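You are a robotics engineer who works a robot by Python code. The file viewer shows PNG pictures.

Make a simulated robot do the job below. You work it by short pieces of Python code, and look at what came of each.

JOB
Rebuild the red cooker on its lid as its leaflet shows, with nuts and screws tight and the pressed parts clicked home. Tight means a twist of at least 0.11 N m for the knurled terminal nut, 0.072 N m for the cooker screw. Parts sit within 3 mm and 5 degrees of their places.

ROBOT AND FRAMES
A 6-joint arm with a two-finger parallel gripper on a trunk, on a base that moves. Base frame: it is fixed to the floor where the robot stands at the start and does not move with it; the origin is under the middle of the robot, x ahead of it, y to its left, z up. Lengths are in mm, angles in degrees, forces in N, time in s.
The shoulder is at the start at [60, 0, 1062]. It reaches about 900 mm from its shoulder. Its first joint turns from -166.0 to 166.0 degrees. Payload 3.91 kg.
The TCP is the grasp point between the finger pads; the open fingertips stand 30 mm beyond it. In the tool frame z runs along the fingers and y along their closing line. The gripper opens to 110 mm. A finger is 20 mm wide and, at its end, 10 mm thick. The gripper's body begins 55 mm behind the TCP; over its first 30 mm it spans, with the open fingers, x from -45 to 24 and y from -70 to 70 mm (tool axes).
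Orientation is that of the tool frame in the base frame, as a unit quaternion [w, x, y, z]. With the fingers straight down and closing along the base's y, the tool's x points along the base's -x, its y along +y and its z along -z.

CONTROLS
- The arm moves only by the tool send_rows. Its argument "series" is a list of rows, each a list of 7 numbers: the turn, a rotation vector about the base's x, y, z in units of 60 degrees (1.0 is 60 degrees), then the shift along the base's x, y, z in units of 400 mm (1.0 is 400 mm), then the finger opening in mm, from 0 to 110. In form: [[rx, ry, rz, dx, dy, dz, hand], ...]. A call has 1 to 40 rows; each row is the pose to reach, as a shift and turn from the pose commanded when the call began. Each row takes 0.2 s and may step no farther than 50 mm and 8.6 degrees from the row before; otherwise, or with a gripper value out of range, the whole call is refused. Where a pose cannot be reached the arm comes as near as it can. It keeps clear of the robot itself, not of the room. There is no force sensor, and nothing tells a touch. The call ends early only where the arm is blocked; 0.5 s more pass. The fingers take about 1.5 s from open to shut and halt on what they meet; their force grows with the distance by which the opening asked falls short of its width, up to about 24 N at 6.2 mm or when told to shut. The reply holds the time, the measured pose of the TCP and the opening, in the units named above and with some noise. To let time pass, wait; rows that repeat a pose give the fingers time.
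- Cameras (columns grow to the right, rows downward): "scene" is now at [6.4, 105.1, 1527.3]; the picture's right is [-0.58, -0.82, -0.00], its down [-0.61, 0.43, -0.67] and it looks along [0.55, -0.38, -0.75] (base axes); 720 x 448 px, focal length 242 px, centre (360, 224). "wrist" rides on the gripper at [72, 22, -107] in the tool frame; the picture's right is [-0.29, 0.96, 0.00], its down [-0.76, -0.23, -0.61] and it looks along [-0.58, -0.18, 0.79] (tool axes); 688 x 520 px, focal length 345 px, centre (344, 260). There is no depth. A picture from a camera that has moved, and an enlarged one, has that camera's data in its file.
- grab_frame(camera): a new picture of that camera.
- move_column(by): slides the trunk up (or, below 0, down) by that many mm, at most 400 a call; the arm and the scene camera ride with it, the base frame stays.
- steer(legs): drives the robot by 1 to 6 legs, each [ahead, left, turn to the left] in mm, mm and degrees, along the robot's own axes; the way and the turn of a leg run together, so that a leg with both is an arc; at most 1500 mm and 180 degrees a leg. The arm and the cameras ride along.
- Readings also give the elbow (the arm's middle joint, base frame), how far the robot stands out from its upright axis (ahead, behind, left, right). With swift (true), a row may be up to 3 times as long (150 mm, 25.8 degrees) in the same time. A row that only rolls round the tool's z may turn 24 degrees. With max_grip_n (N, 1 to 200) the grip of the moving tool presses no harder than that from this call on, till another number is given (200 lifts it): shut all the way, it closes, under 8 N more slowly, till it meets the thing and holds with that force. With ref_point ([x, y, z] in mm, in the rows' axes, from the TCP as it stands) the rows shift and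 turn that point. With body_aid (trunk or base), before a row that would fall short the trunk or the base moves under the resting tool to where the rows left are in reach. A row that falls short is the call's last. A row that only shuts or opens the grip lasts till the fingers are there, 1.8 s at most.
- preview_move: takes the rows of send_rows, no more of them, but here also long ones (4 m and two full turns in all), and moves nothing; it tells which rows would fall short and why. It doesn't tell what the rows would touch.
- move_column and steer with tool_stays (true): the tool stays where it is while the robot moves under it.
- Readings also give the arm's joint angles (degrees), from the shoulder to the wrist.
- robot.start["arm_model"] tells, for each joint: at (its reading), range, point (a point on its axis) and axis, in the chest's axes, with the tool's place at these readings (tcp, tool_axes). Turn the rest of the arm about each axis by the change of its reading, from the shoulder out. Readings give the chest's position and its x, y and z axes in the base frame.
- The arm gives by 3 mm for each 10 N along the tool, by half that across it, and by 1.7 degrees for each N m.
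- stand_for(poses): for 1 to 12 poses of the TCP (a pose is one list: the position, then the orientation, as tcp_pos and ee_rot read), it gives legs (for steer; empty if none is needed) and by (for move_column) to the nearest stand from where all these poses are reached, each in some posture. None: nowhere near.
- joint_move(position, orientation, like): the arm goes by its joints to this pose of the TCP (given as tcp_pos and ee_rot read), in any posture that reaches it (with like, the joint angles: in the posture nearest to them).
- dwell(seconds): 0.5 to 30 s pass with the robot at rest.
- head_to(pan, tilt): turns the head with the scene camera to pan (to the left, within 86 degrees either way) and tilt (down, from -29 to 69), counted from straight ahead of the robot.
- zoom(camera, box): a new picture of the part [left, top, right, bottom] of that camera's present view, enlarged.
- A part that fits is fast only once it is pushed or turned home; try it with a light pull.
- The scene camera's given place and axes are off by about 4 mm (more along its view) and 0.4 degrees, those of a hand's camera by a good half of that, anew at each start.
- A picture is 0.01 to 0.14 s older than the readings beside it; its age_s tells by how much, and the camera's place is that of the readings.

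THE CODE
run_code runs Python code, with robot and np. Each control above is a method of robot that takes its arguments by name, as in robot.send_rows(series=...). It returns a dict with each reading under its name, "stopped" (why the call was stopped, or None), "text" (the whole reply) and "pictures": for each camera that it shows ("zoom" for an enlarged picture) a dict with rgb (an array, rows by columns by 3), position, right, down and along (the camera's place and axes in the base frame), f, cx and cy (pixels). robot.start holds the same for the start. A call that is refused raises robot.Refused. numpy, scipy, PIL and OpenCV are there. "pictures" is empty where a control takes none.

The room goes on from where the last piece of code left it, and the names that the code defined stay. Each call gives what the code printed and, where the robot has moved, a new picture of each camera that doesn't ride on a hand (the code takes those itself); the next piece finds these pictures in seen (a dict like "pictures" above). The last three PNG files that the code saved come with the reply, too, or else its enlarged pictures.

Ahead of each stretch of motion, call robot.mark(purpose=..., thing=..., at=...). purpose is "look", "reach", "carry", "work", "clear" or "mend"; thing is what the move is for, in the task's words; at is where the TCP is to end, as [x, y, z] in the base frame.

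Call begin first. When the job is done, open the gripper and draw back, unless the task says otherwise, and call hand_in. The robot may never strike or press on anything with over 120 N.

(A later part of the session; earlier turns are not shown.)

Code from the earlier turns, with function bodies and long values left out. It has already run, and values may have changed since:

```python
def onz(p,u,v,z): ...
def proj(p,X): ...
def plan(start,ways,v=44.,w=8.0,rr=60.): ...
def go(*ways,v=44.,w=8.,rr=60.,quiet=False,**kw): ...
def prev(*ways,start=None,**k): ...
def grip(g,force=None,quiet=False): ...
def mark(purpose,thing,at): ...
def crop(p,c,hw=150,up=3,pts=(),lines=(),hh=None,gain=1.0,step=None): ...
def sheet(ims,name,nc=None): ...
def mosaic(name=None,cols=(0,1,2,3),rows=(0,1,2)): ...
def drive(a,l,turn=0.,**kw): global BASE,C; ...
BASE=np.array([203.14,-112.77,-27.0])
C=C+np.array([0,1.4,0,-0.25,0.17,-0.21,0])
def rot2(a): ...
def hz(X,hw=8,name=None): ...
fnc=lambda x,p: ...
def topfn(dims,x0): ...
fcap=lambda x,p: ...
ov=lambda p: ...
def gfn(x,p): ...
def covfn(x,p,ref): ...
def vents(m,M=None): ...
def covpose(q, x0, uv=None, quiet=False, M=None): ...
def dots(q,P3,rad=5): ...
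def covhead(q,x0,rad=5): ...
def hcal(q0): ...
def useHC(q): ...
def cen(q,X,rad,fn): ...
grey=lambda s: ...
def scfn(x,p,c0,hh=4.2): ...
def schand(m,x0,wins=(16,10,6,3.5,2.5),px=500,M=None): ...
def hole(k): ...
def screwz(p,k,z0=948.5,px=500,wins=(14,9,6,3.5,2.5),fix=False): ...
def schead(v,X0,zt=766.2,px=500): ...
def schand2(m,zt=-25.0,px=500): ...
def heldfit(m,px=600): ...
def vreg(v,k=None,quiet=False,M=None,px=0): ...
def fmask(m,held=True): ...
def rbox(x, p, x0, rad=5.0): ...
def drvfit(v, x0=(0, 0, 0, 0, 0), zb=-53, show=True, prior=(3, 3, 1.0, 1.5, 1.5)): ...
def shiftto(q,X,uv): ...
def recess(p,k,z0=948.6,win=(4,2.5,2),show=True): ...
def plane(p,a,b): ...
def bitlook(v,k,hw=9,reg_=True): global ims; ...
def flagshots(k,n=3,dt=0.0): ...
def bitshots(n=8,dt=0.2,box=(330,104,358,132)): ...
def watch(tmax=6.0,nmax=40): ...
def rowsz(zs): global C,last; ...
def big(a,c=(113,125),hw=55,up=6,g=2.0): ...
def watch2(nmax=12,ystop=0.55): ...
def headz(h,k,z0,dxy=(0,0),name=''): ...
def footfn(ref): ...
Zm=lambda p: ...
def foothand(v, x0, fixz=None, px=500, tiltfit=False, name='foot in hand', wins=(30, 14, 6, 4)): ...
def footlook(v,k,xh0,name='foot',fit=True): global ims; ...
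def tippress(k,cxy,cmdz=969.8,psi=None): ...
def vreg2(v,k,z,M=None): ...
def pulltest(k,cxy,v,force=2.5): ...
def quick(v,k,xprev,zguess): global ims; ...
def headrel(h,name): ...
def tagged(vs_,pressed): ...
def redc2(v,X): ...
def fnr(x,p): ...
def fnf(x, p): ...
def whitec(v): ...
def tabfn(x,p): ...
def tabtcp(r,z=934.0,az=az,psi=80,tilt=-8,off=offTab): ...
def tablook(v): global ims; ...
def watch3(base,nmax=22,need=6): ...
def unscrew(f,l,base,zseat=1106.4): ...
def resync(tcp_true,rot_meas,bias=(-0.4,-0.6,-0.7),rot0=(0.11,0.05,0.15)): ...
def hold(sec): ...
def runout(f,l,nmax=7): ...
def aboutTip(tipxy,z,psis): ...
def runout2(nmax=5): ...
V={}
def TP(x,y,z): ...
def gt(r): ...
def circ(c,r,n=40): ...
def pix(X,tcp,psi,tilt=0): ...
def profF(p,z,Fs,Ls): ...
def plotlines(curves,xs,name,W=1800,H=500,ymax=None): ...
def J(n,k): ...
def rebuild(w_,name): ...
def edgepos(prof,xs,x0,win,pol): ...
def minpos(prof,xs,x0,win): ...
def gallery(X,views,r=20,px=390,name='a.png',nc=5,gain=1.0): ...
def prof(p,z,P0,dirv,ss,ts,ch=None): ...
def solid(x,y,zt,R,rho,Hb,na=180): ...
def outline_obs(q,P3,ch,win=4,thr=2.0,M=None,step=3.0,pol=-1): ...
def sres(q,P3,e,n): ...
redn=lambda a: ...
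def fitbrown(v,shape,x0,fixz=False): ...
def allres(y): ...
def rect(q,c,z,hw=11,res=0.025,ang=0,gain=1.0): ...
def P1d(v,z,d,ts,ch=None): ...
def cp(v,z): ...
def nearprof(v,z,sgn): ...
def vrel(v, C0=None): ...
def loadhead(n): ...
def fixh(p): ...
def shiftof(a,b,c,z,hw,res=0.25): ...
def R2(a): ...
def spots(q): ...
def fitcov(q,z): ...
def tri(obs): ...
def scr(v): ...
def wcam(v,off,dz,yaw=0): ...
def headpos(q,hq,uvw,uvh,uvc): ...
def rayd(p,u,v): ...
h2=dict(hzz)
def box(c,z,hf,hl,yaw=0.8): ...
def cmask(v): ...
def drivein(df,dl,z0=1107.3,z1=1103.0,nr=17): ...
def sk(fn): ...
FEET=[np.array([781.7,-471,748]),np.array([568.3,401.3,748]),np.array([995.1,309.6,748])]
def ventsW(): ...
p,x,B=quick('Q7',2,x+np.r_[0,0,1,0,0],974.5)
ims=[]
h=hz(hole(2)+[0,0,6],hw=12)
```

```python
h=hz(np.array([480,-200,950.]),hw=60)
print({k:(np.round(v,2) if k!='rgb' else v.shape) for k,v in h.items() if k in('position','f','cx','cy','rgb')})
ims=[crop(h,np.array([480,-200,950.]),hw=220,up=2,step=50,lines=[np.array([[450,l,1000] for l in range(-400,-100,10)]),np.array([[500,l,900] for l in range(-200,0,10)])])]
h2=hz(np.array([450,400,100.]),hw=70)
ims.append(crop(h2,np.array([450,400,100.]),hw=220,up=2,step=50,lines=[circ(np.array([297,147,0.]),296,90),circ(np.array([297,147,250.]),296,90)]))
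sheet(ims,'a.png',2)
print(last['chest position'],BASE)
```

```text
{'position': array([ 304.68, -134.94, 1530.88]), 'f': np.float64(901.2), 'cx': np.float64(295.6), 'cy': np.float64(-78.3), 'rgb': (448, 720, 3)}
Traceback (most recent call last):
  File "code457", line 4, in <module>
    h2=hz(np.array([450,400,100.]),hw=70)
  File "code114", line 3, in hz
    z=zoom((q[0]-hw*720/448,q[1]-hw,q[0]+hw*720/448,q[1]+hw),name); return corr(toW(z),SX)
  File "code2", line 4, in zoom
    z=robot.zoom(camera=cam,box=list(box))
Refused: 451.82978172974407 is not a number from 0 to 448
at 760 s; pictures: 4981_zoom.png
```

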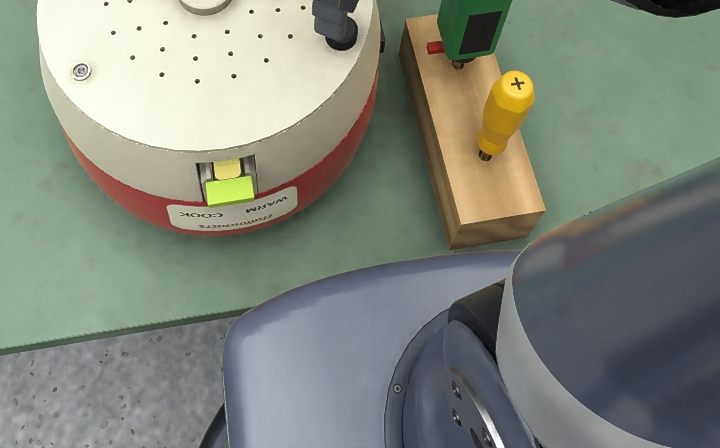

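```python
for z_ in (750,850,900,950,1000):
    print(z_,'chest front',np.round(onz(h,490,251,z_)),'lever',np.round(onz(h,230,204,z_)))
h2=hz(np.array([450,400,100.]),hw=55)
ims=[crop(h2,np.array([450,400,100.]),hw=220,up=2,step=50,lines=[circ(np.array([297,147,0.]),296,190),circ(np.array([297,147,250.]),296,190)])]
sheet(ims,'a.png',1)
print(last['chest position'],BASE)
```

```text
750 chest front [ 503. -327.  750.] lever [ 573. -113.  750.]
850 chest front [ 477. -303.  850.] lever [ 539. -116.  850.]
900 chest front [ 465. -290.  900.] lever [ 521. -117.  900.]
950 chest front [ 452. -278.  950.] lever [ 504. -119.  950.]
1000 chest front [ 439. -266. 1000.] lever [ 487. -120. 1000.]
[136.2, -382.6, 1063.0] [ 297.   -282.67  -26.5 ]
at 760 s; pictures: a.png
```

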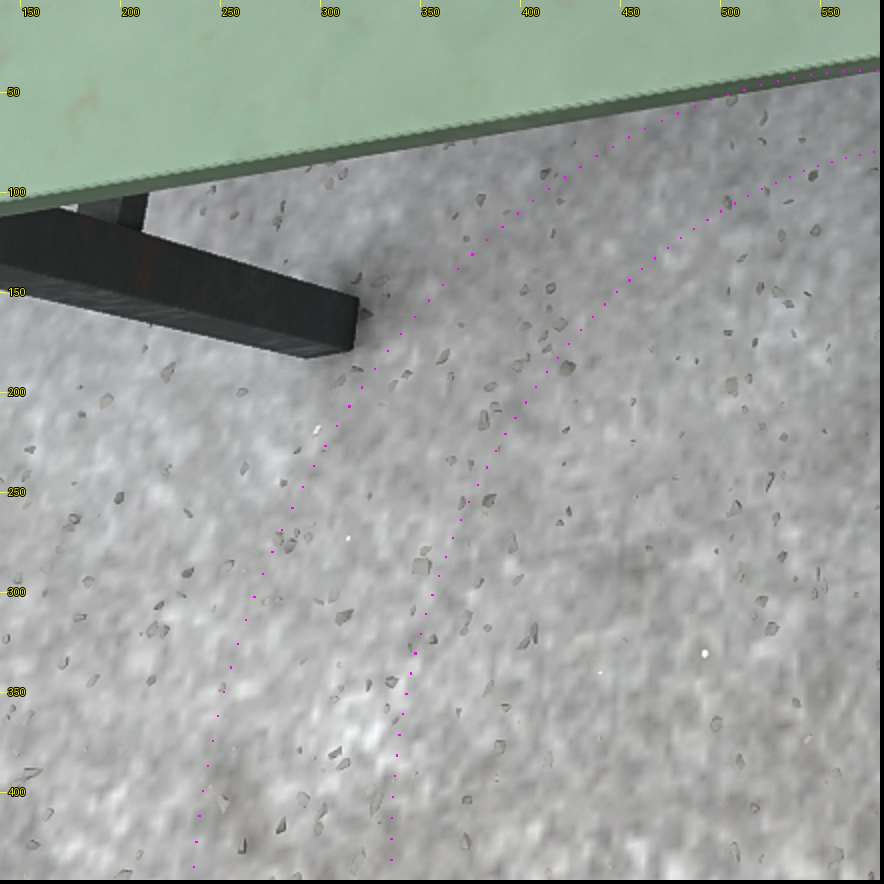

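```python
mark('reach','rubber foot',[568.3,401.3,774.5])
drive(0,430)
print(C)
ims=[]
for X in FEET[1:]:
    h=hz(X,hw=10)
    ims.append(crop(h,X,hw=200,up=1.5,step=50,gain=1.5,lines=[circ(np.r_[X[:2],741.3],11.96),circ(np.r_[X[:2],754.7],11.96)]))
X=hole(1); h=hz(X,hw=10); ims.append(crop(h,X,hw=200,up=1.5,step=50,lines=[circ(X,7.45)]))
sheet(ims,'a.png',3)
```

```text
t 763.2 cmd [ 614.98  225.91 1020.    240.9     0.      0.     40.  ] | err [-1.72  0.03 -1.2 ] rot [-0.08  0.08 -0.18] | w 40.0 | j [-14.2, 5.2, 0.0, 116.5, 0.1, 58.2, -45.4] | trunk 88.0 | stop None
base [292.11 149.18 -25.6 ] None
[ 614.98  225.91 1020.    240.9     0.      0.     40.  ]
at 763 s; pictures: scene, a.png
```

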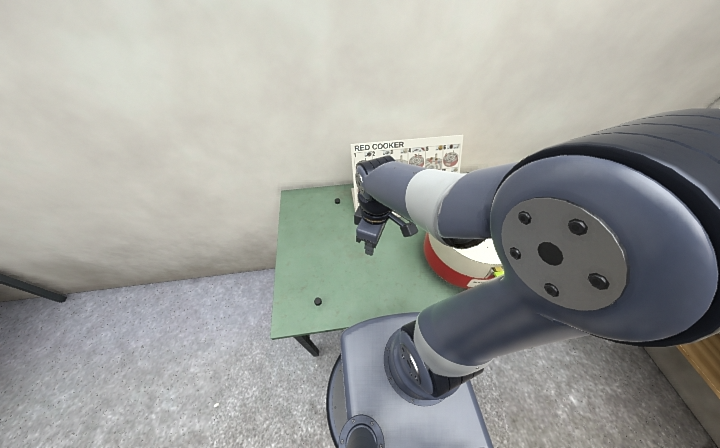

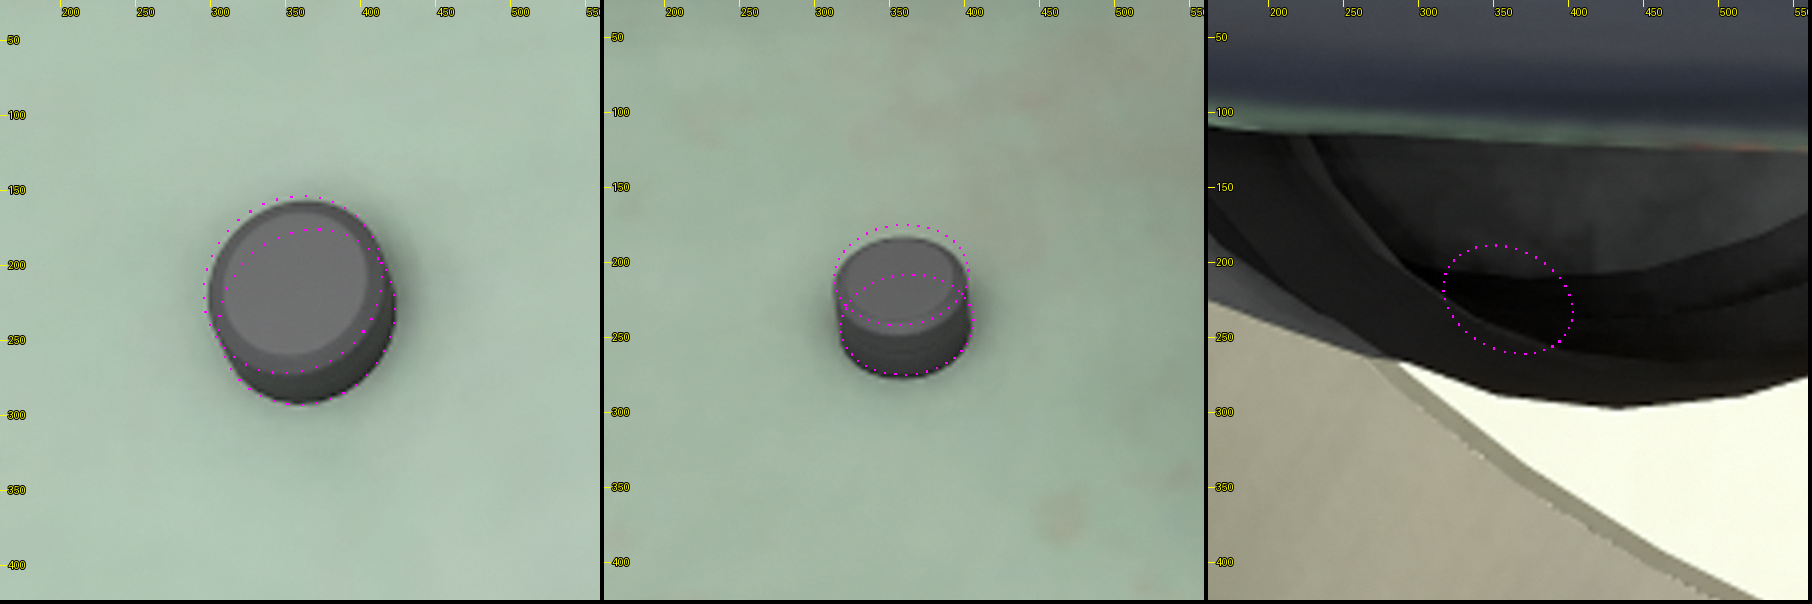

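```python
ways=[dict(f=568,l=401,z=880,psi=185,v=44),dict(z=800,psi=180,v=34)]
prev(*ways,rr=50)
go(*ways,rr=50)
mosaic('Q8'); ims=[]
x=foothand('Q8',[0,0,741.3-799.5],wins=(30,14,6,4))
sheet(ims,'a.png',2)
```

```text
11 rows: every row is in reach
t 766.0 cmd [568. 401. 800. 180.   0.   0.  40.] | err [-2.7  -0.96  2.4 ] rot [-0.11 -0.03 -0.07] | w 40.0 | j [-47.8, 46.7, 0.0, 113.8, -0.3, 19.3, 49.5] | trunk 88.0 | stop None
foot in hand [  2.83   0.9  -60.49   0.    -0.  ] inl 54/54 med 0.22
at 766 s; pictures: scene, a.png
```

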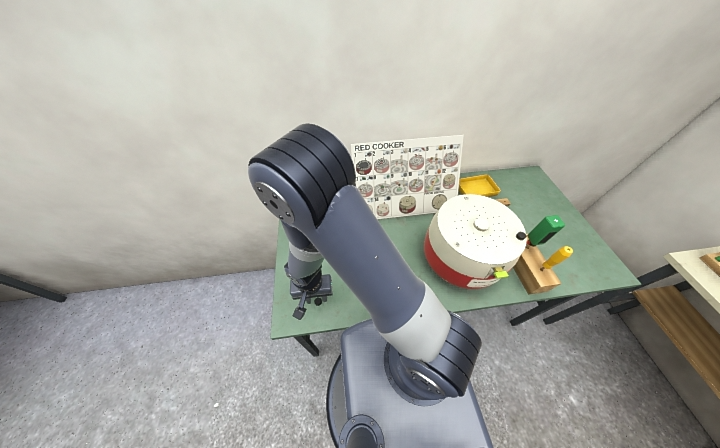

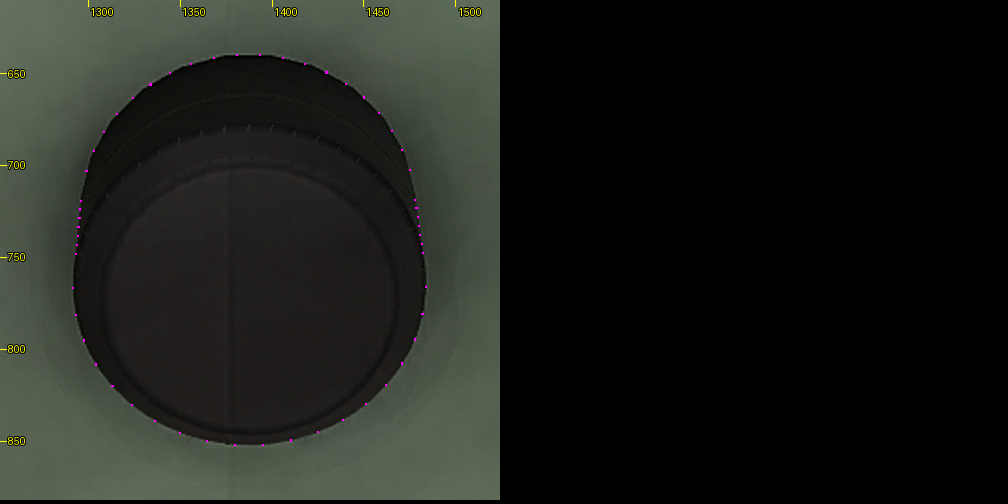

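```python
go(dict(f=569.4,l=401.3,z=774.2,g=34,v=14))
grip(0,200)
mosaic('Q9'); ims=[]
x=foothand('Q9',[0,0,-33.5],wins=(14,8,5,4),tiltfit=True)
sheet(ims,'a.png',2)
```

```text
t 767.0 cmd [569.4 401.3 774.2 180.    0.    0.   34. ] | err [-1.83  0.46 -0.4 ] rot [-0.14  0.08 -0.07] | w 34.6 | j [-47.6, 51.8, 0.0, 112.3, -0.6, 15.8, 49.6] | trunk 88.0 | stop None
t 767.8 cmd [569.4 401.3 774.2 180.    0.    0.    0. ] | err [-1.78 -0.08 -0.5 ] rot [-0.22 -0.05 -0.18] | w 22.8 | j [-47.6, 51.7, 0.0, 112.3, -0.6, 15.9, 49.6] | trunk 88.0 | stop None
foot in hand [  0.89  -0.03 -33.32  -0.01  -0.12] inl 26/26 med 0.03
at 768 s; pictures: scene, a.png
```

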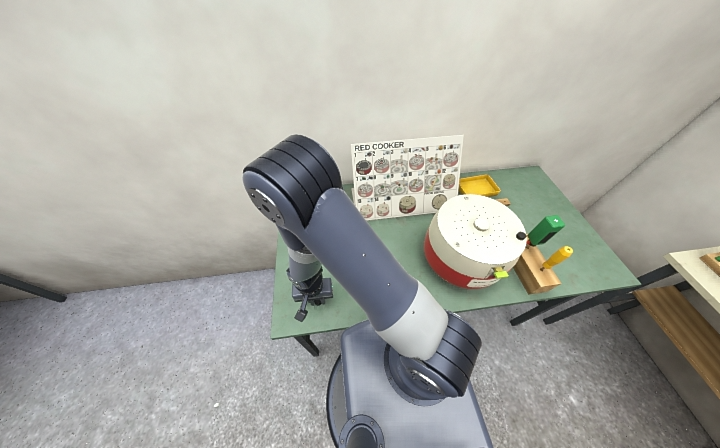

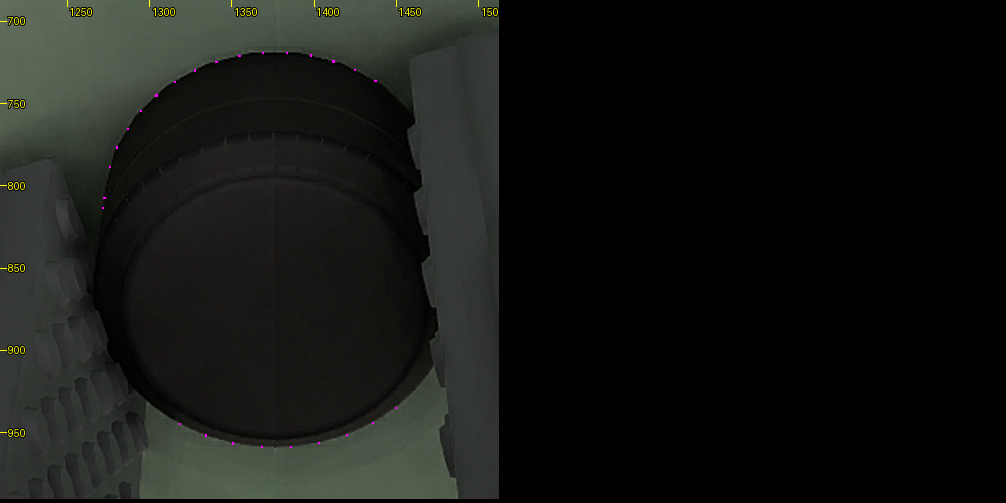

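```python
xh=x.copy(); xh[:2]=rot2(-30)@xh[:2]
H=hole(1)
tgt=H[:2]+np.array([0.2,0.1])-xh[:2]+np.array([1.4,0])
ways=[dict(z=830,f=574,l=392,v=30),dict(f=630,l=170,z=1005,psi=162,v=44),dict(f=tgt[0],l=tgt[1],z=1008,psi=150,v=44),dict(z=989,v=12)]
prev(*ways,rr=40)
mark('carry','rubber foot',[tgt[0],tgt[1],973.8])
go(*ways,rr=40)
p,x,B=footlook('Q10',1,xh)
```

```text
16 rows: every row is in reach
t 771.3 cmd [616.62 -19.85 989.   150.     0.     0.     0.  ] | err [-1.6  -3.26  0.4 ] rot [-0.23 -0.22  0.18] | w 22.8 | j [34.5, 15.3, 0.0, 111.9, -0.1, 52.5, -3.2] | trunk 88.0 | stop None
foot in hand [  0.86  -0.54 -33.33   0.01  -0.07] inl 25/26 med 0.01
Q10 tcp [614.03 -22.5  988.33] true-cmd [-2.59 -2.65 -0.67] rot [-0.33 -0.05  0.38] vents 5 collar 0 0.00 rim 106 0.46
foot bottom [614.92 -23.22 955.  ] vs hole [-0.85 -2.8  14.3 ] tilt [-0.32 -0.13]
at 771 s; pictures: scene, a.png
```

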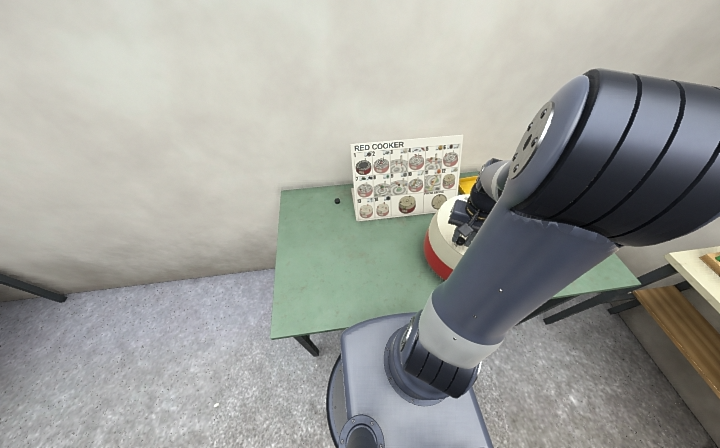

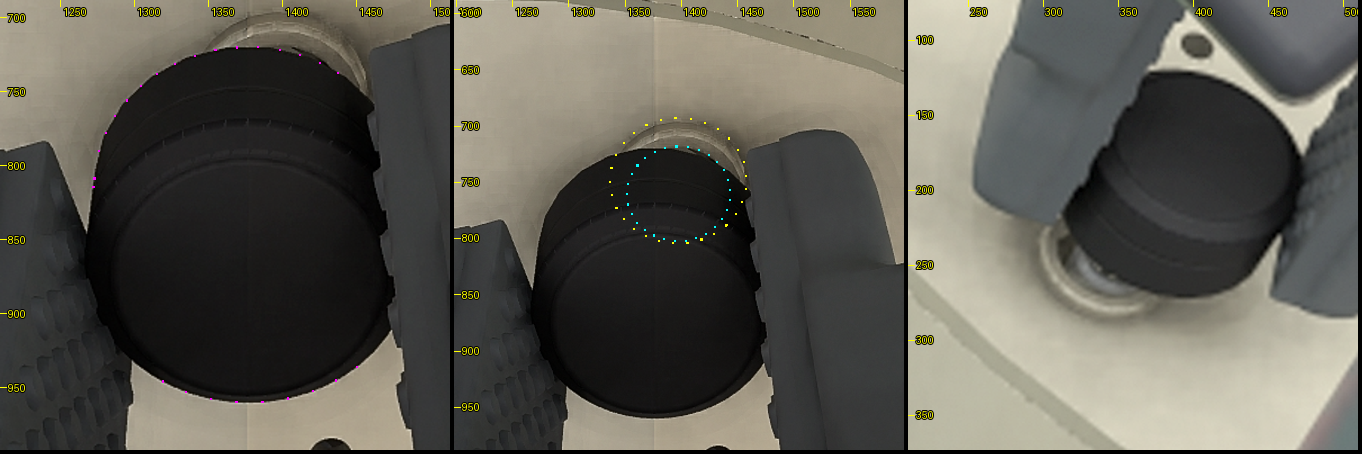

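```python
go(dict(f=C[0]+0.5,l=C[1]+0.5,z=978.6,v=5))
p,x,B=quick('Q11',1,x,978.4)
sheet(ims,'a.png',1)
```

```text
t 772.6 cmd [617.12 -19.35 978.6  150.     0.     0.     0.  ] | err [-2.6 -2.1 -0.2] rot [-0.23 -0.22  0.18] | w 22.8 | j [34.3, 16.5, 0.0, 112.9, -0.1, 50.4, -3.1] | trunk 88.0 | stop None
 in hand [  0.85  -0.54 -33.33  -0.    -0.  ] inl 26/26 med 0.01
Q11 cmd z 978.6 true-cmd [-3.55 -1.78 -0.81] foot vs hole [-1.31 -1.44  3.76]
at 773 s; pictures: scene, a.png
```

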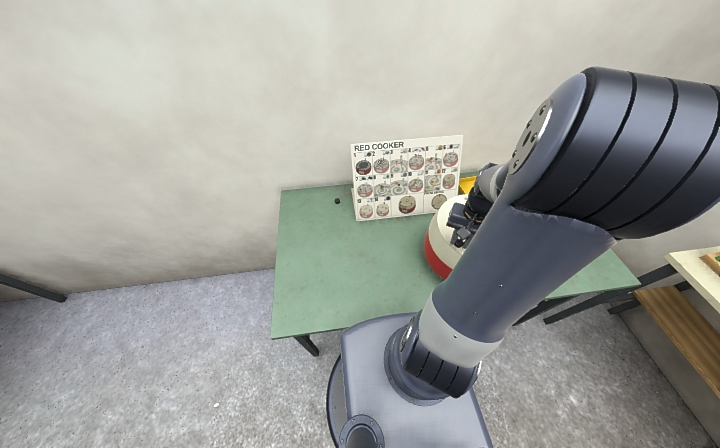

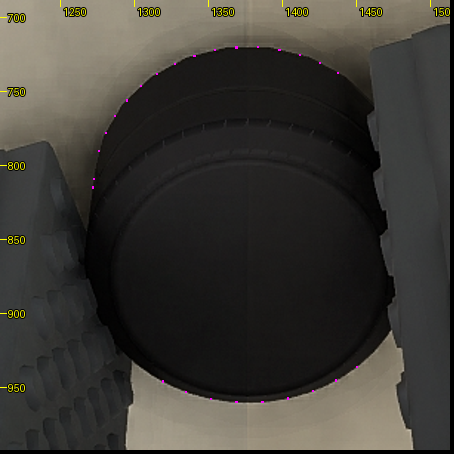

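```python
go(dict(f=C[0]+1.3,l=C[1]+1.3,z=978.1,v=3))
p,x,B=quick('Q12',1,x,977.6)
sheet(ims,'a.png',1)
```

```text
t 773.3 cmd [618.42 -18.05 978.1  150.     0.     0.     0.  ] | err [-2.31 -1.25 -0.3 ] rot [-0.23 -0.22  0.18] | w 22.8 | j [33.9, 16.7, 0.0, 112.8, -0.1, 50.3, -2.7] | trunk 88.0 | stop None
 in hand [  0.85  -0.54 -33.32  -0.    -0.  ] inl 26/26 med 0.01
Q12 cmd z 978.1 true-cmd [-2.95 -1.43 -0.89] foot vs hole [0.58 0.21 3.19]
at 773 s; pictures: scene, a.png
```

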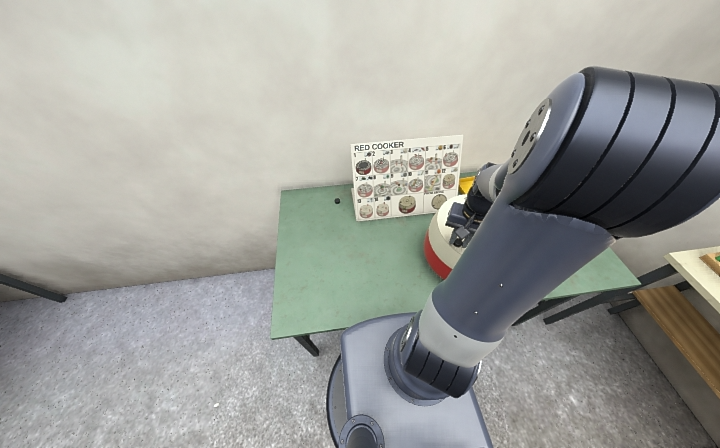

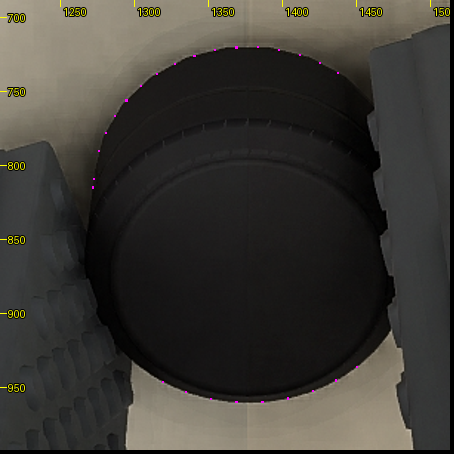

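```python
mark('work','rubber foot',[C[0]-0.3,C[1]-0.3,973.8])
go(dict(f=C[0]-0.3,l=C[1]-0.3,z=975.5,v=2),dict(z=968.5,v=2),rr=0.3)
p,x,B=quick('Q13',1,x,973.8)
print(x)
sheet(ims,'a.png',1)
```

```text
t 774.9 cmd [618.12 -18.35 968.5  150.     0.     0.     0.  ] | err [-1.41 -2.55  5.9 ] rot [-0.35 -0.22  0.18] | w 22.8 | j [33.9, 17.3, 0.0, 113.0, -0.3, 49.4, -2.6] | trunk 88.0 | stop None
 in hand [  0.83  -0.54 -33.25  -0.    -0.  ] inl 26/26 med 0.04
Q13 cmd z 968.5 true-cmd [-2.89 -1.65  5.15] foot vs hole [ 0.32 -0.36 -0.3 ]
[  0.83  -0.54 -33.25  -0.    -0.  ]
at 775 s; pictures: scene, a.png
```

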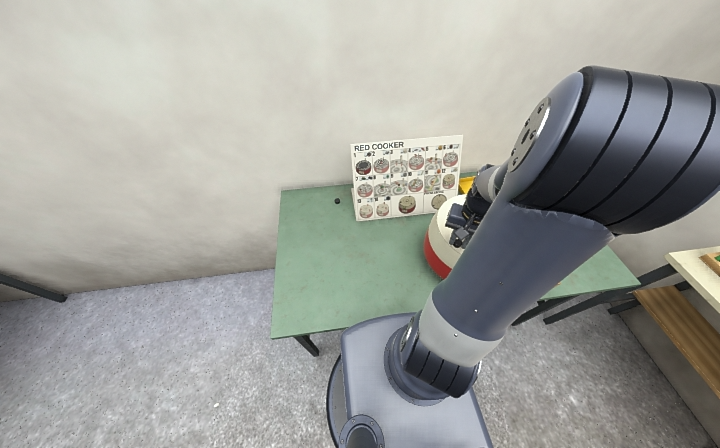

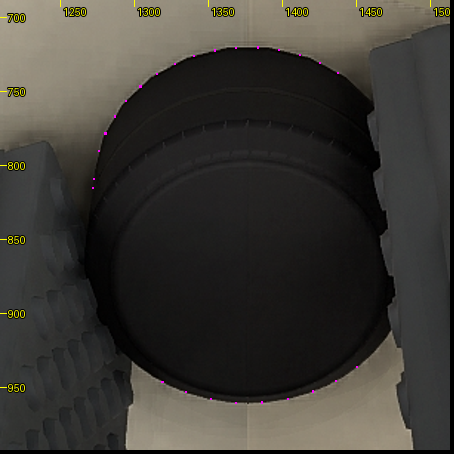

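```python
go(dict(z=972.9,v=3))
mark('clear','rubber foot',[C[0],C[1],1010])
grip(36,200)
p,x,B=quick('Q14',1,x+np.r_[0,0,0.5,0,0],973.0)
print(x)
h=hz(hole(1)+[0,0,6],hw=12)
ims.append(crop(h,hole(1)+[0,0,6],hw=150,up=1.5,step=50,gain=1.2))
sheet(ims,'a.png',2)
```

```text
t 775.6 cmd [618.12 -18.35 972.9  150.     0.     0.     0.  ] | err [-1.28 -2.6   1.5 ] rot [-0.35 -0.22  0.18] | w 22.8 | j [33.9, 17.1, 0.0, 113.1, -0.2, 49.5, -2.6] | trunk 88.0 | stop None
t 776.2 cmd [618.12 -18.35 972.9  150.     0.     0.    36.  ] | err [-1.83 -1.08  1.2 ] rot [-0.01 -0.23 -0.07] | w 35.9 | j [33.9, 17.2, 0.0, 113.1, 0.1, 49.5, -2.6] | trunk 88.0 | stop None
 in hand [  0.5   -1.42 -32.42  -0.     0.  ] inl 54/54 med 0.23
Q14 cmd z 972.9 true-cmd [-2.62 -0.88  0.1 ] foot vs hole [ 0.28 -0.28 -0.12]
[  0.5   -1.42 -32.42  -0.     0.  ]
at 776 s; pictures: scene, a.png
```

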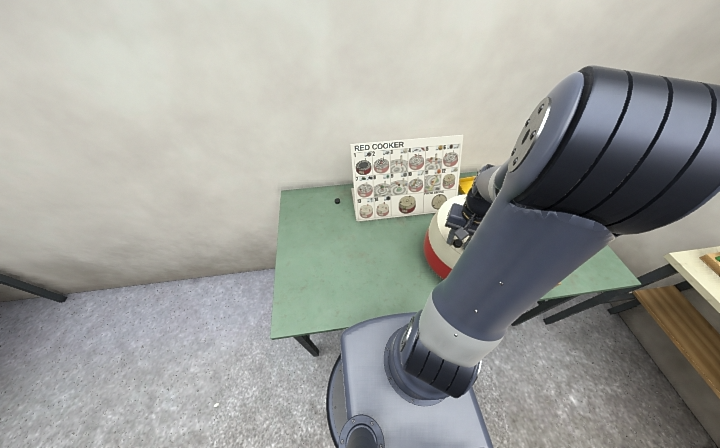

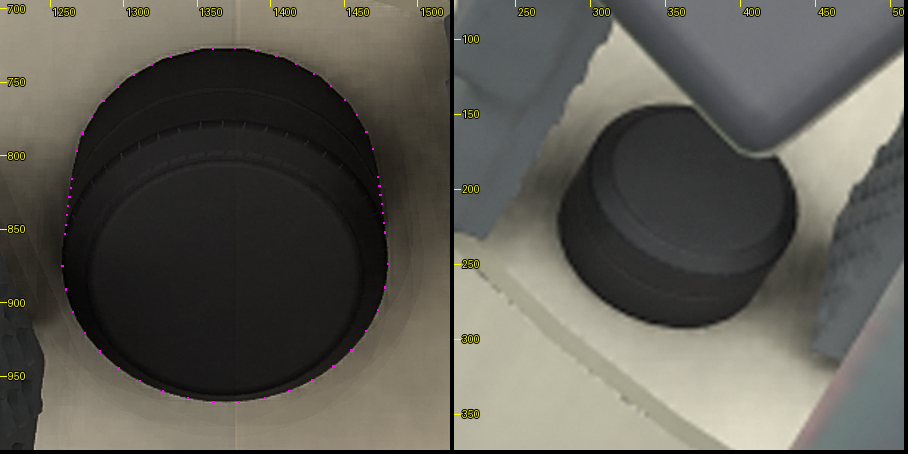

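```python
am=robot.start['arm_model']
print(am if len(str(am))<2500 else str(am)[:2500])
X=np.array([1000,260,880.])
h=hz(X,hw=50); V['hL']=h
edge=np.array([[880+(1033-880)*t,241,742+(1003-742)*t] for t in np.linspace(0,1,20)])
ims=[crop(h,X,hw=220,up=2,step=50,lines=[edge,circ(np.r_[995.1,309.6,741.3],12)])]
X=np.array([616,-20,1150.])
h2=hz(X,hw=70)
ims.append(crop(h2,X,hw=220,up=2,step=50,lines=[np.array([[616,-20,z_] for z_ in range(950,1400,10)])]))
sheet(ims,'a.png',2)
```

```text
{'at': [102.3, 17.42, 0.0, 82.25, -0.03, 80.3, -102.23], 'range': [[-164.0, 164.0], [-84.0, 118.0], [0.0, 0.0], [2.0, 152.0], [-164.0, 164.0], [-115.0, 115.0], [-172.0, 172.0]], 'point': [[60.4, 0.3, -165.5], [60.5, 0.4, 0.1], [53.6, -31.6, 104.3], [43.5, -78.0, 356.4], [22.0, -176.7, 308.8], [-26.0, -396.8, 270.5], [-26.1, -396.8, 200.5]], 'axis': [[-0.0005, -0.0003, -1.0], [0.977, -0.2131, -0.0004], [0.0, 0.0, 0.0], [0.977, -0.2131, -0.0004], [-0.2101, -0.9632, -0.1677], [0.9771, -0.213, -0.0008], [-0.001, -0.0006, -1.0]], 'slides': [False, False, False, False, False, False, False], 'tcp': [-26.2, -396.9, 65.5], 'tool_axes': [[-1.0, 0.0012, 0.001], [0.0012, 1.0, -0.0006], [-0.001, -0.0006, -1.0]]}
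at 776 s; pictures: a.png
```

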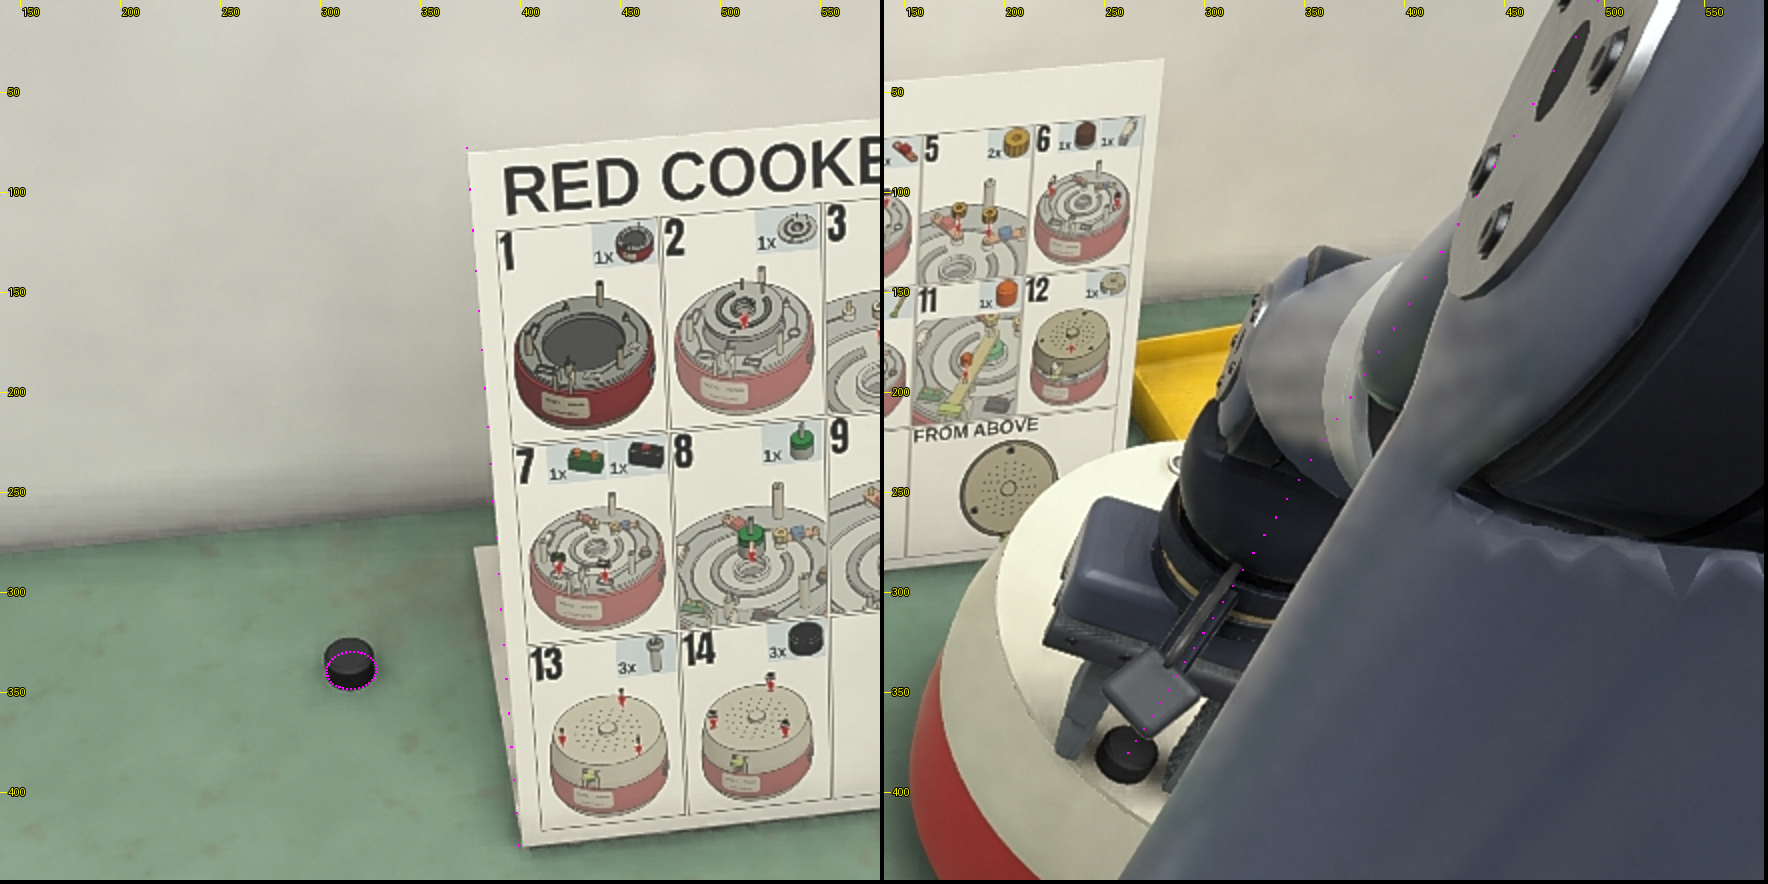

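```python
Wc=np.array([616,-19.5,1178.]); az=np.radians(-32.5); ax=np.array([-np.sin(az),np.cos(az),0])
h2=hz(Wc,hw=35)
ims=[crop(h2,Wc,hw=220,up=2,step=50,gain=1.3,lines=[np.array([Wc+s*ax for s in range(0,81,10)]),circ(Wc-[0,0,100],45,40),circ(Wc-[0,0,60],45,40)])]
sheet(ims,'a.png',1)
print([np.round(proj(h2,Wc+s*ax)) for s in range(0,81,10)])
```

```text
[array([360., 224.]), array([327., 214.]), array([295., 205.]), array([263., 196.]), array([232., 186.]), array([201., 177.]), array([170., 168.]), array([139., 159.]), array([109., 150.])]
at 776 s; pictures: a.png
```

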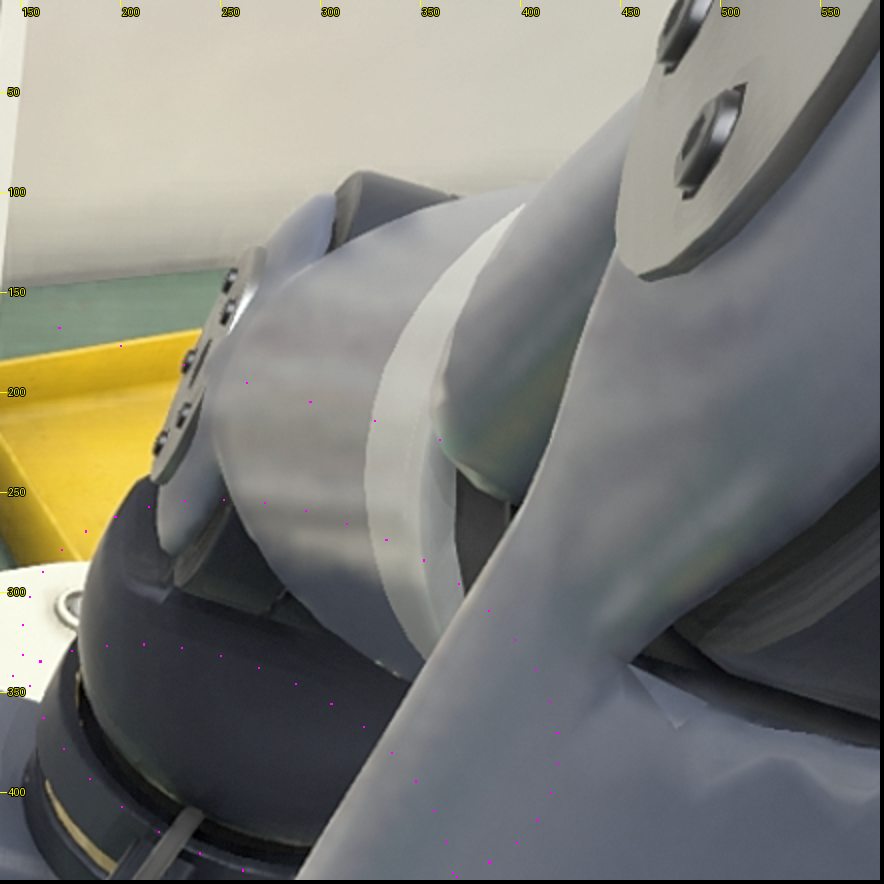

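```python
ways=[dict(z=1008,g=40,v=22),dict(f=790,l=305,z=975,psi=92,v=44),dict(f=985,l=320,z=850,psi=90,v=44),dict(f=994,l=311,z=800,v=24)]
print(np.round(np.array(plan(C,ways,rr=40)),0))
prev(*ways,dict(z=774),rr=40)
```

```text
[[ 618.  -18.  980.  150.    0.    0.   37.]
 [ 620.  -15.  999.  149.    0.    0.   39.]
 [ 636.   15. 1005.  144.    0.    0.   40.]
 [ 656.   52. 1001.  137.    0.    0.   40.]
 [ 675.   89.  997.  131.    0.    0.   40.]
 [ 695.  126.  993.  124.    0.    0.   40.]
 [ 715.  164.  989.  117.    0.    0.   40.]
 [ 735.  201.  986.  111.    0.    0.   40.]
 [ 754.  238.  982.  104.    0.    0.   40.]
 [ 774.  275.  978.   97.    0.    0.   40.]
 [ 803.  302.  966.   93.    0.    0.   40.]
 [ 839.  309.  944.   92.    0.    0.   40.]
 [ 874.  311.  921.   91.    0.    0.   40.]
 [ 910.  314.  898.   91.    0.    0.   40.]
 [ 945.  317.  876.   90.    0.    0.   40.]
 [ 975.  318.  852.   90.    0.    0.   40.]
 [ 989.  316.  827.   90.    0.    0.   40.]
 [ 993.  312.  807.   90.    0.    0.   40.]
 [ 994.  311.  800.   90.    0.    0.   40.]]
19 rows: every row is in reach
at 776 s; pictures: scene
```

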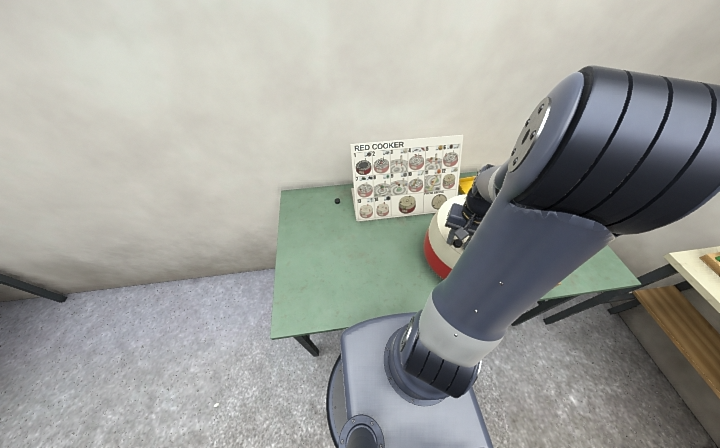

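```python
mark('reach','rubber foot',[994,310,774.5])
ways[0]['z']=1012
go(*ways,rr=36)
mosaic('Q15'); ims=[]
x=foothand('Q15',[0,-1,741.3-799.5],wins=(34,14,6,4))
X=np.array([1000,280,880.]); h=hz(X,hw=45)
ims.append(crop(h,X,hw=220,up=1.5,step=50))
sheet(ims,'a.png',2)
```

```text
t 780.4 cmd [994. 311. 800.  90.   0.   0.  40.] | err [-1.8  -2.98 -0.6 ] rot [-0.1   0.06 -0.07] | w 40.4 | j [-12.5, 81.3, 0.0, 28.4, 0.0, 70.2, 103.8] | trunk 88.0 | stop None
foot in hand [  2.14   0.57 -58.31  -0.    -0.  ] inl 52/53 med 0.23
at 780 s; pictures: scene, a.png
```

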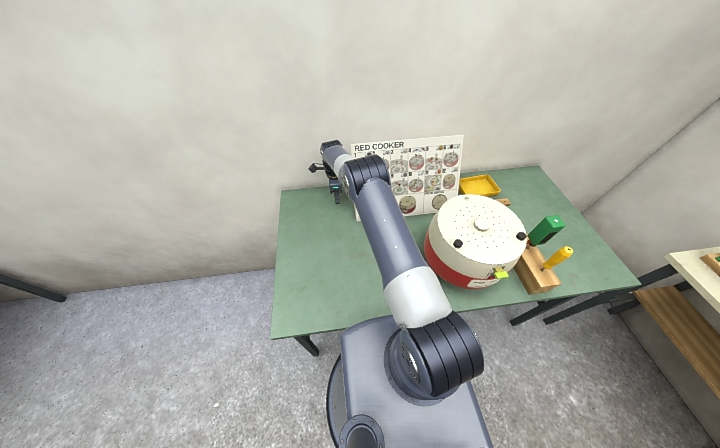

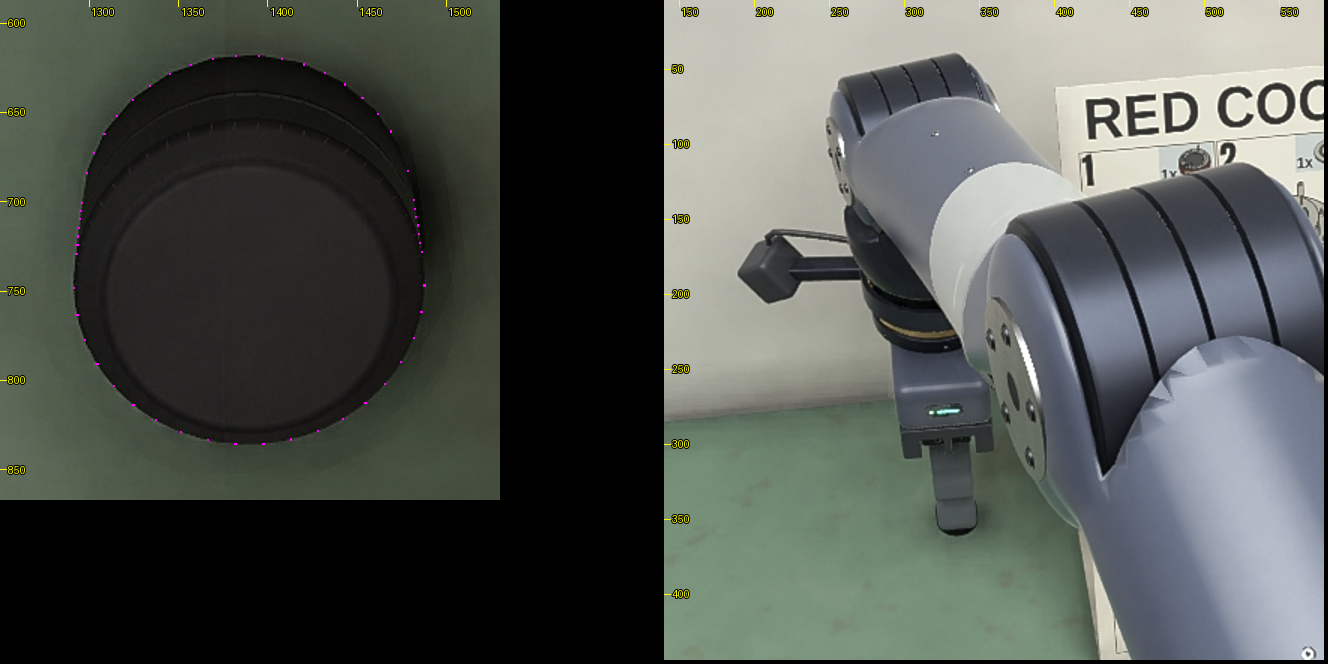

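```python
go(dict(f=995.6,l=310.4,z=774.2,g=34,v=12))
grip(0,200)
mosaic('Q16'); ims=[]
x=foothand('Q16',[0,0,-33.3],wins=(14,8,5,4),tiltfit=True)
sheet(ims,'a.png',2)
```

```text
t 782.5 cmd [995.6 310.4 774.2  90.    0.    0.   34. ] | err [-2.06 -1.7  -0.1 ] rot [-0.2   0.12 -0.07] | w 33.8 | j [-12.4, 84.2, 0.0, 26.7, -0.1, 69.2, 103.9] | trunk 88.0 | stop None
t 783.1 cmd [995.6 310.4 774.2  90.    0.    0.    0. ] | err [-2.51 -0.8   0.8 ] rot [-0.14  0.22 -0.07] | w 23.0 | j [-12.5, 84.3, 0.0, 26.6, -0.1, 69.4, 104.0] | trunk 88.0 | stop None
foot in hand [  0.01   0.67 -33.84  -0.04  -0.06] inl 27/28 med 0.24
at 783 s; pictures: scene, a.png
```

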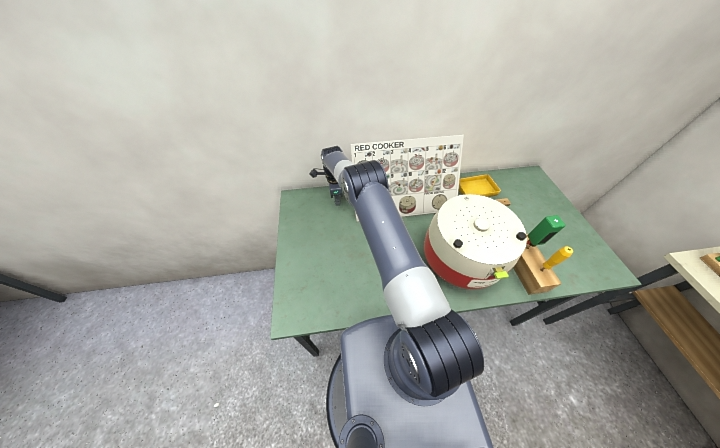

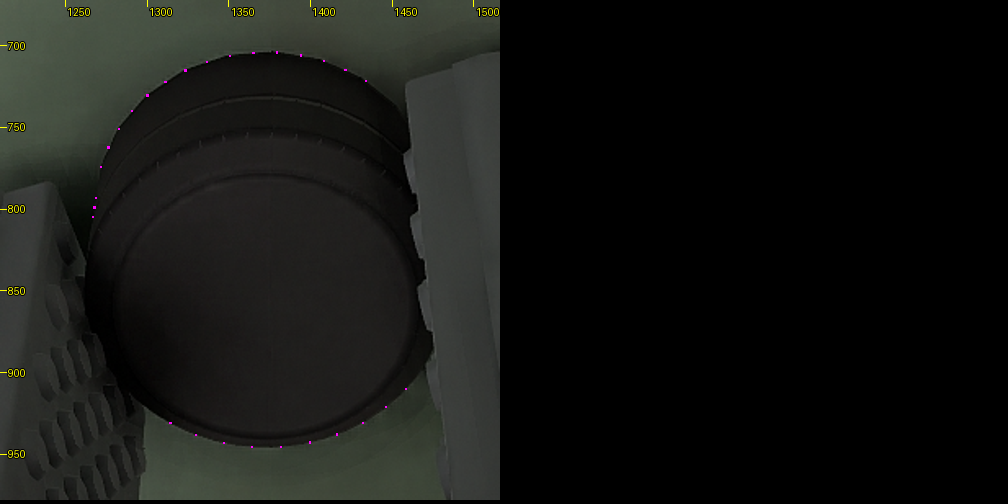

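```python
xh=x.copy()
H=hole(0)
tgt=H[:2]+np.array([0.2,-0.1])-xh[:2]+np.array([2.6,1.2])
ways=[dict(z=820,f=990,l=316,v=26),dict(f=830,l=316,z=950,v=44),dict(f=790,l=130,z=1008,v=44),dict(f=tgt[0],l=tgt[1],z=1006,v=40),dict(z=990,v=10)]
print(np.round(np.array(plan(C,ways,rr=40))[:,:4],0).tolist())
prev(*ways,rr=40)
mark('carry','rubber foot',[tgt[0],tgt[1],974.3])
go(*ways,rr=40)
p,x,B=footlook('Q17',0,xh)
```

```text
[[995.0, 311.0, 782.0, 90.0], [991.0, 314.0, 806.0, 90.0], [972.0, 316.0, 834.0, 90.0], [939.0, 316.0, 861.0, 90.0], [905.0, 316.0, 889.0, 90.0], [872.0, 316.0, 916.0, 90.0], [839.0, 310.0, 943.0, 90.0], [822.0, 277.0, 962.0, 90.0], [813.0, 236.0, 975.0, 90.0], [804.0, 196.0, 988.0, 90.0], [796.0, 155.0, 1000.0, 90.0], [790.0, 114.0, 1007.0, 90.0], [789.0, 75.0, 1008.0, 90.0], [788.0, 35.0, 1007.0, 90.0], [787.0, -4.0, 1007.0, 90.0], [786.0, -43.0, 1007.0, 90.0], [785.0, -82.0, 1006.0, 90.0], [785.0, -109.0, 1002.0, 90.0], [785.0, -113.0, 993.0, 90.0], [785.0, -113.0, 990.0, 90.0]]
20 rows: every row is in reach
t 788.0 cmd [ 784.78 -112.59  990.     90.      0.      0.      0.  ] | err [-1.26 -1.99 -0.6 ] rot [-0.26  0.02 -0.07] | w 23.0 | j [32.7, 40.3, 0.0, 73.7, -0.2, 65.9, 58.8] | trunk 88.0 | stop None
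foot in hand [ -0.01   0.57 -34.    -0.03  -0.05] inl 28/28 med 0.25
Q17 tcp [ 781.79 -113.4   989.5 ] true-cmd [-2.99 -0.81 -0.5 ] rot [-0.18  0.13  0.15] vents 29 collar 0 0.00 rim 39 1.00
foot bottom [ 781.7  -112.94  955.5 ] vs hole [-0.29  0.08 14.8 ] tilt [-0.21  0.07]
at 788 s; pictures: scene, a.png
```

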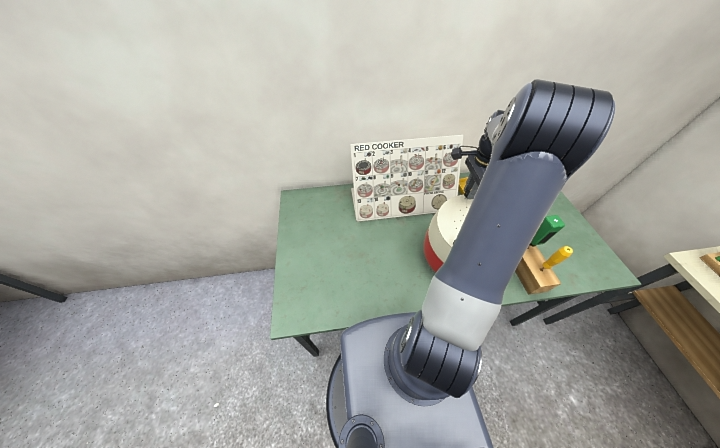

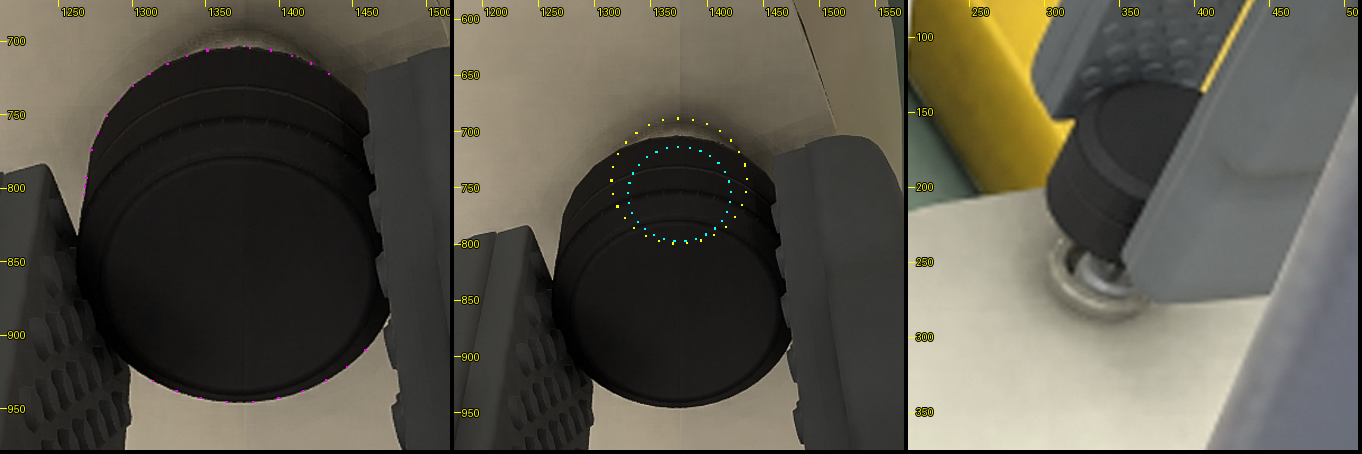

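```python
go(dict(f=C[0]+0.5,l=C[1]-0.2,z=978.8,v=5))
p,x,B=quick('Q18',0,x,978.5)
sheet(ims,'a.png',1)
```

```text
t 789.3 cmd [ 785.28 -112.79  978.8    90.      0.      0.      0.  ] | err [-1.37 -0.36 -0.8 ] rot [-0.26  0.02 -0.07] | w 23.0 | j [32.6, 41.2, 0.0, 74.4, -0.2, 64.2, 58.9] | trunk 88.0 | stop None
 in hand [ -0.     0.6  -33.93  -0.    -0.  ] inl 28/28 med 0.25
Q18 cmd z 978.8 true-cmd [-3.1   0.01 -1.19] foot vs hole [0.11 0.73 2.98]
at 789 s; pictures: scene, a.png
```

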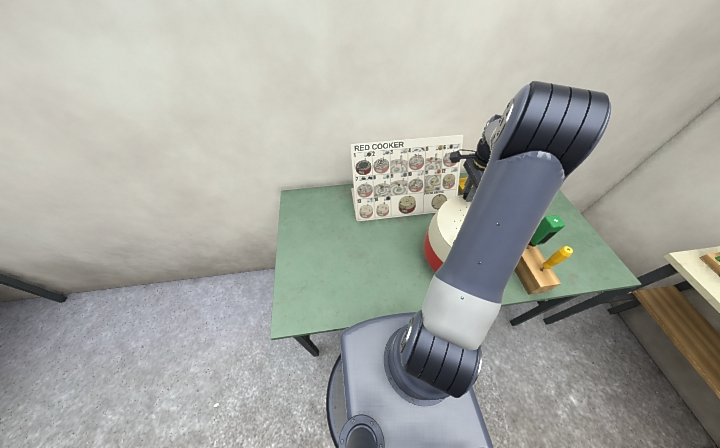

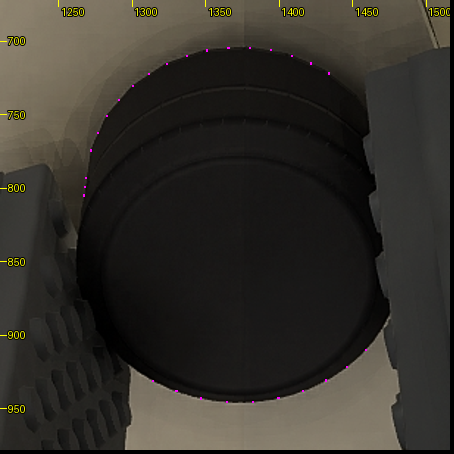

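```python
mark('work','rubber foot',[C[0],C[1]-0.9,974.4])
go(dict(f=C[0]-0.1,l=C[1]-0.9,z=978.3,v=1),dict(z=969.2,v=2),rr=0.3)
p,x,B=quick('Q19',0,x,974.4)
print(x)
sheet(ims,'a.png',1)
```

```text
t 790.9 cmd [ 785.18 -113.69  969.2    90.      0.      0.      0.  ] | err [-0.36 -0.79  5.1 ] rot [-0.06 -0.1  -0.07] | w 23.0 | j [32.8, 41.6, 0.0, 74.5, 0.0, 63.7, 58.7] | trunk 88.0 | stop None
 in hand [ -0.05   0.64 -33.84   0.    -0.  ] inl 28/28 med 0.23
Q19 cmd z 969.2 true-cmd [-3.23 -0.1   5.23] foot vs hole [-0.08 -0.22 -0.11]
[ -0.05   0.64 -33.84   0.    -0.  ]
at 791 s; pictures: scene, a.png
```

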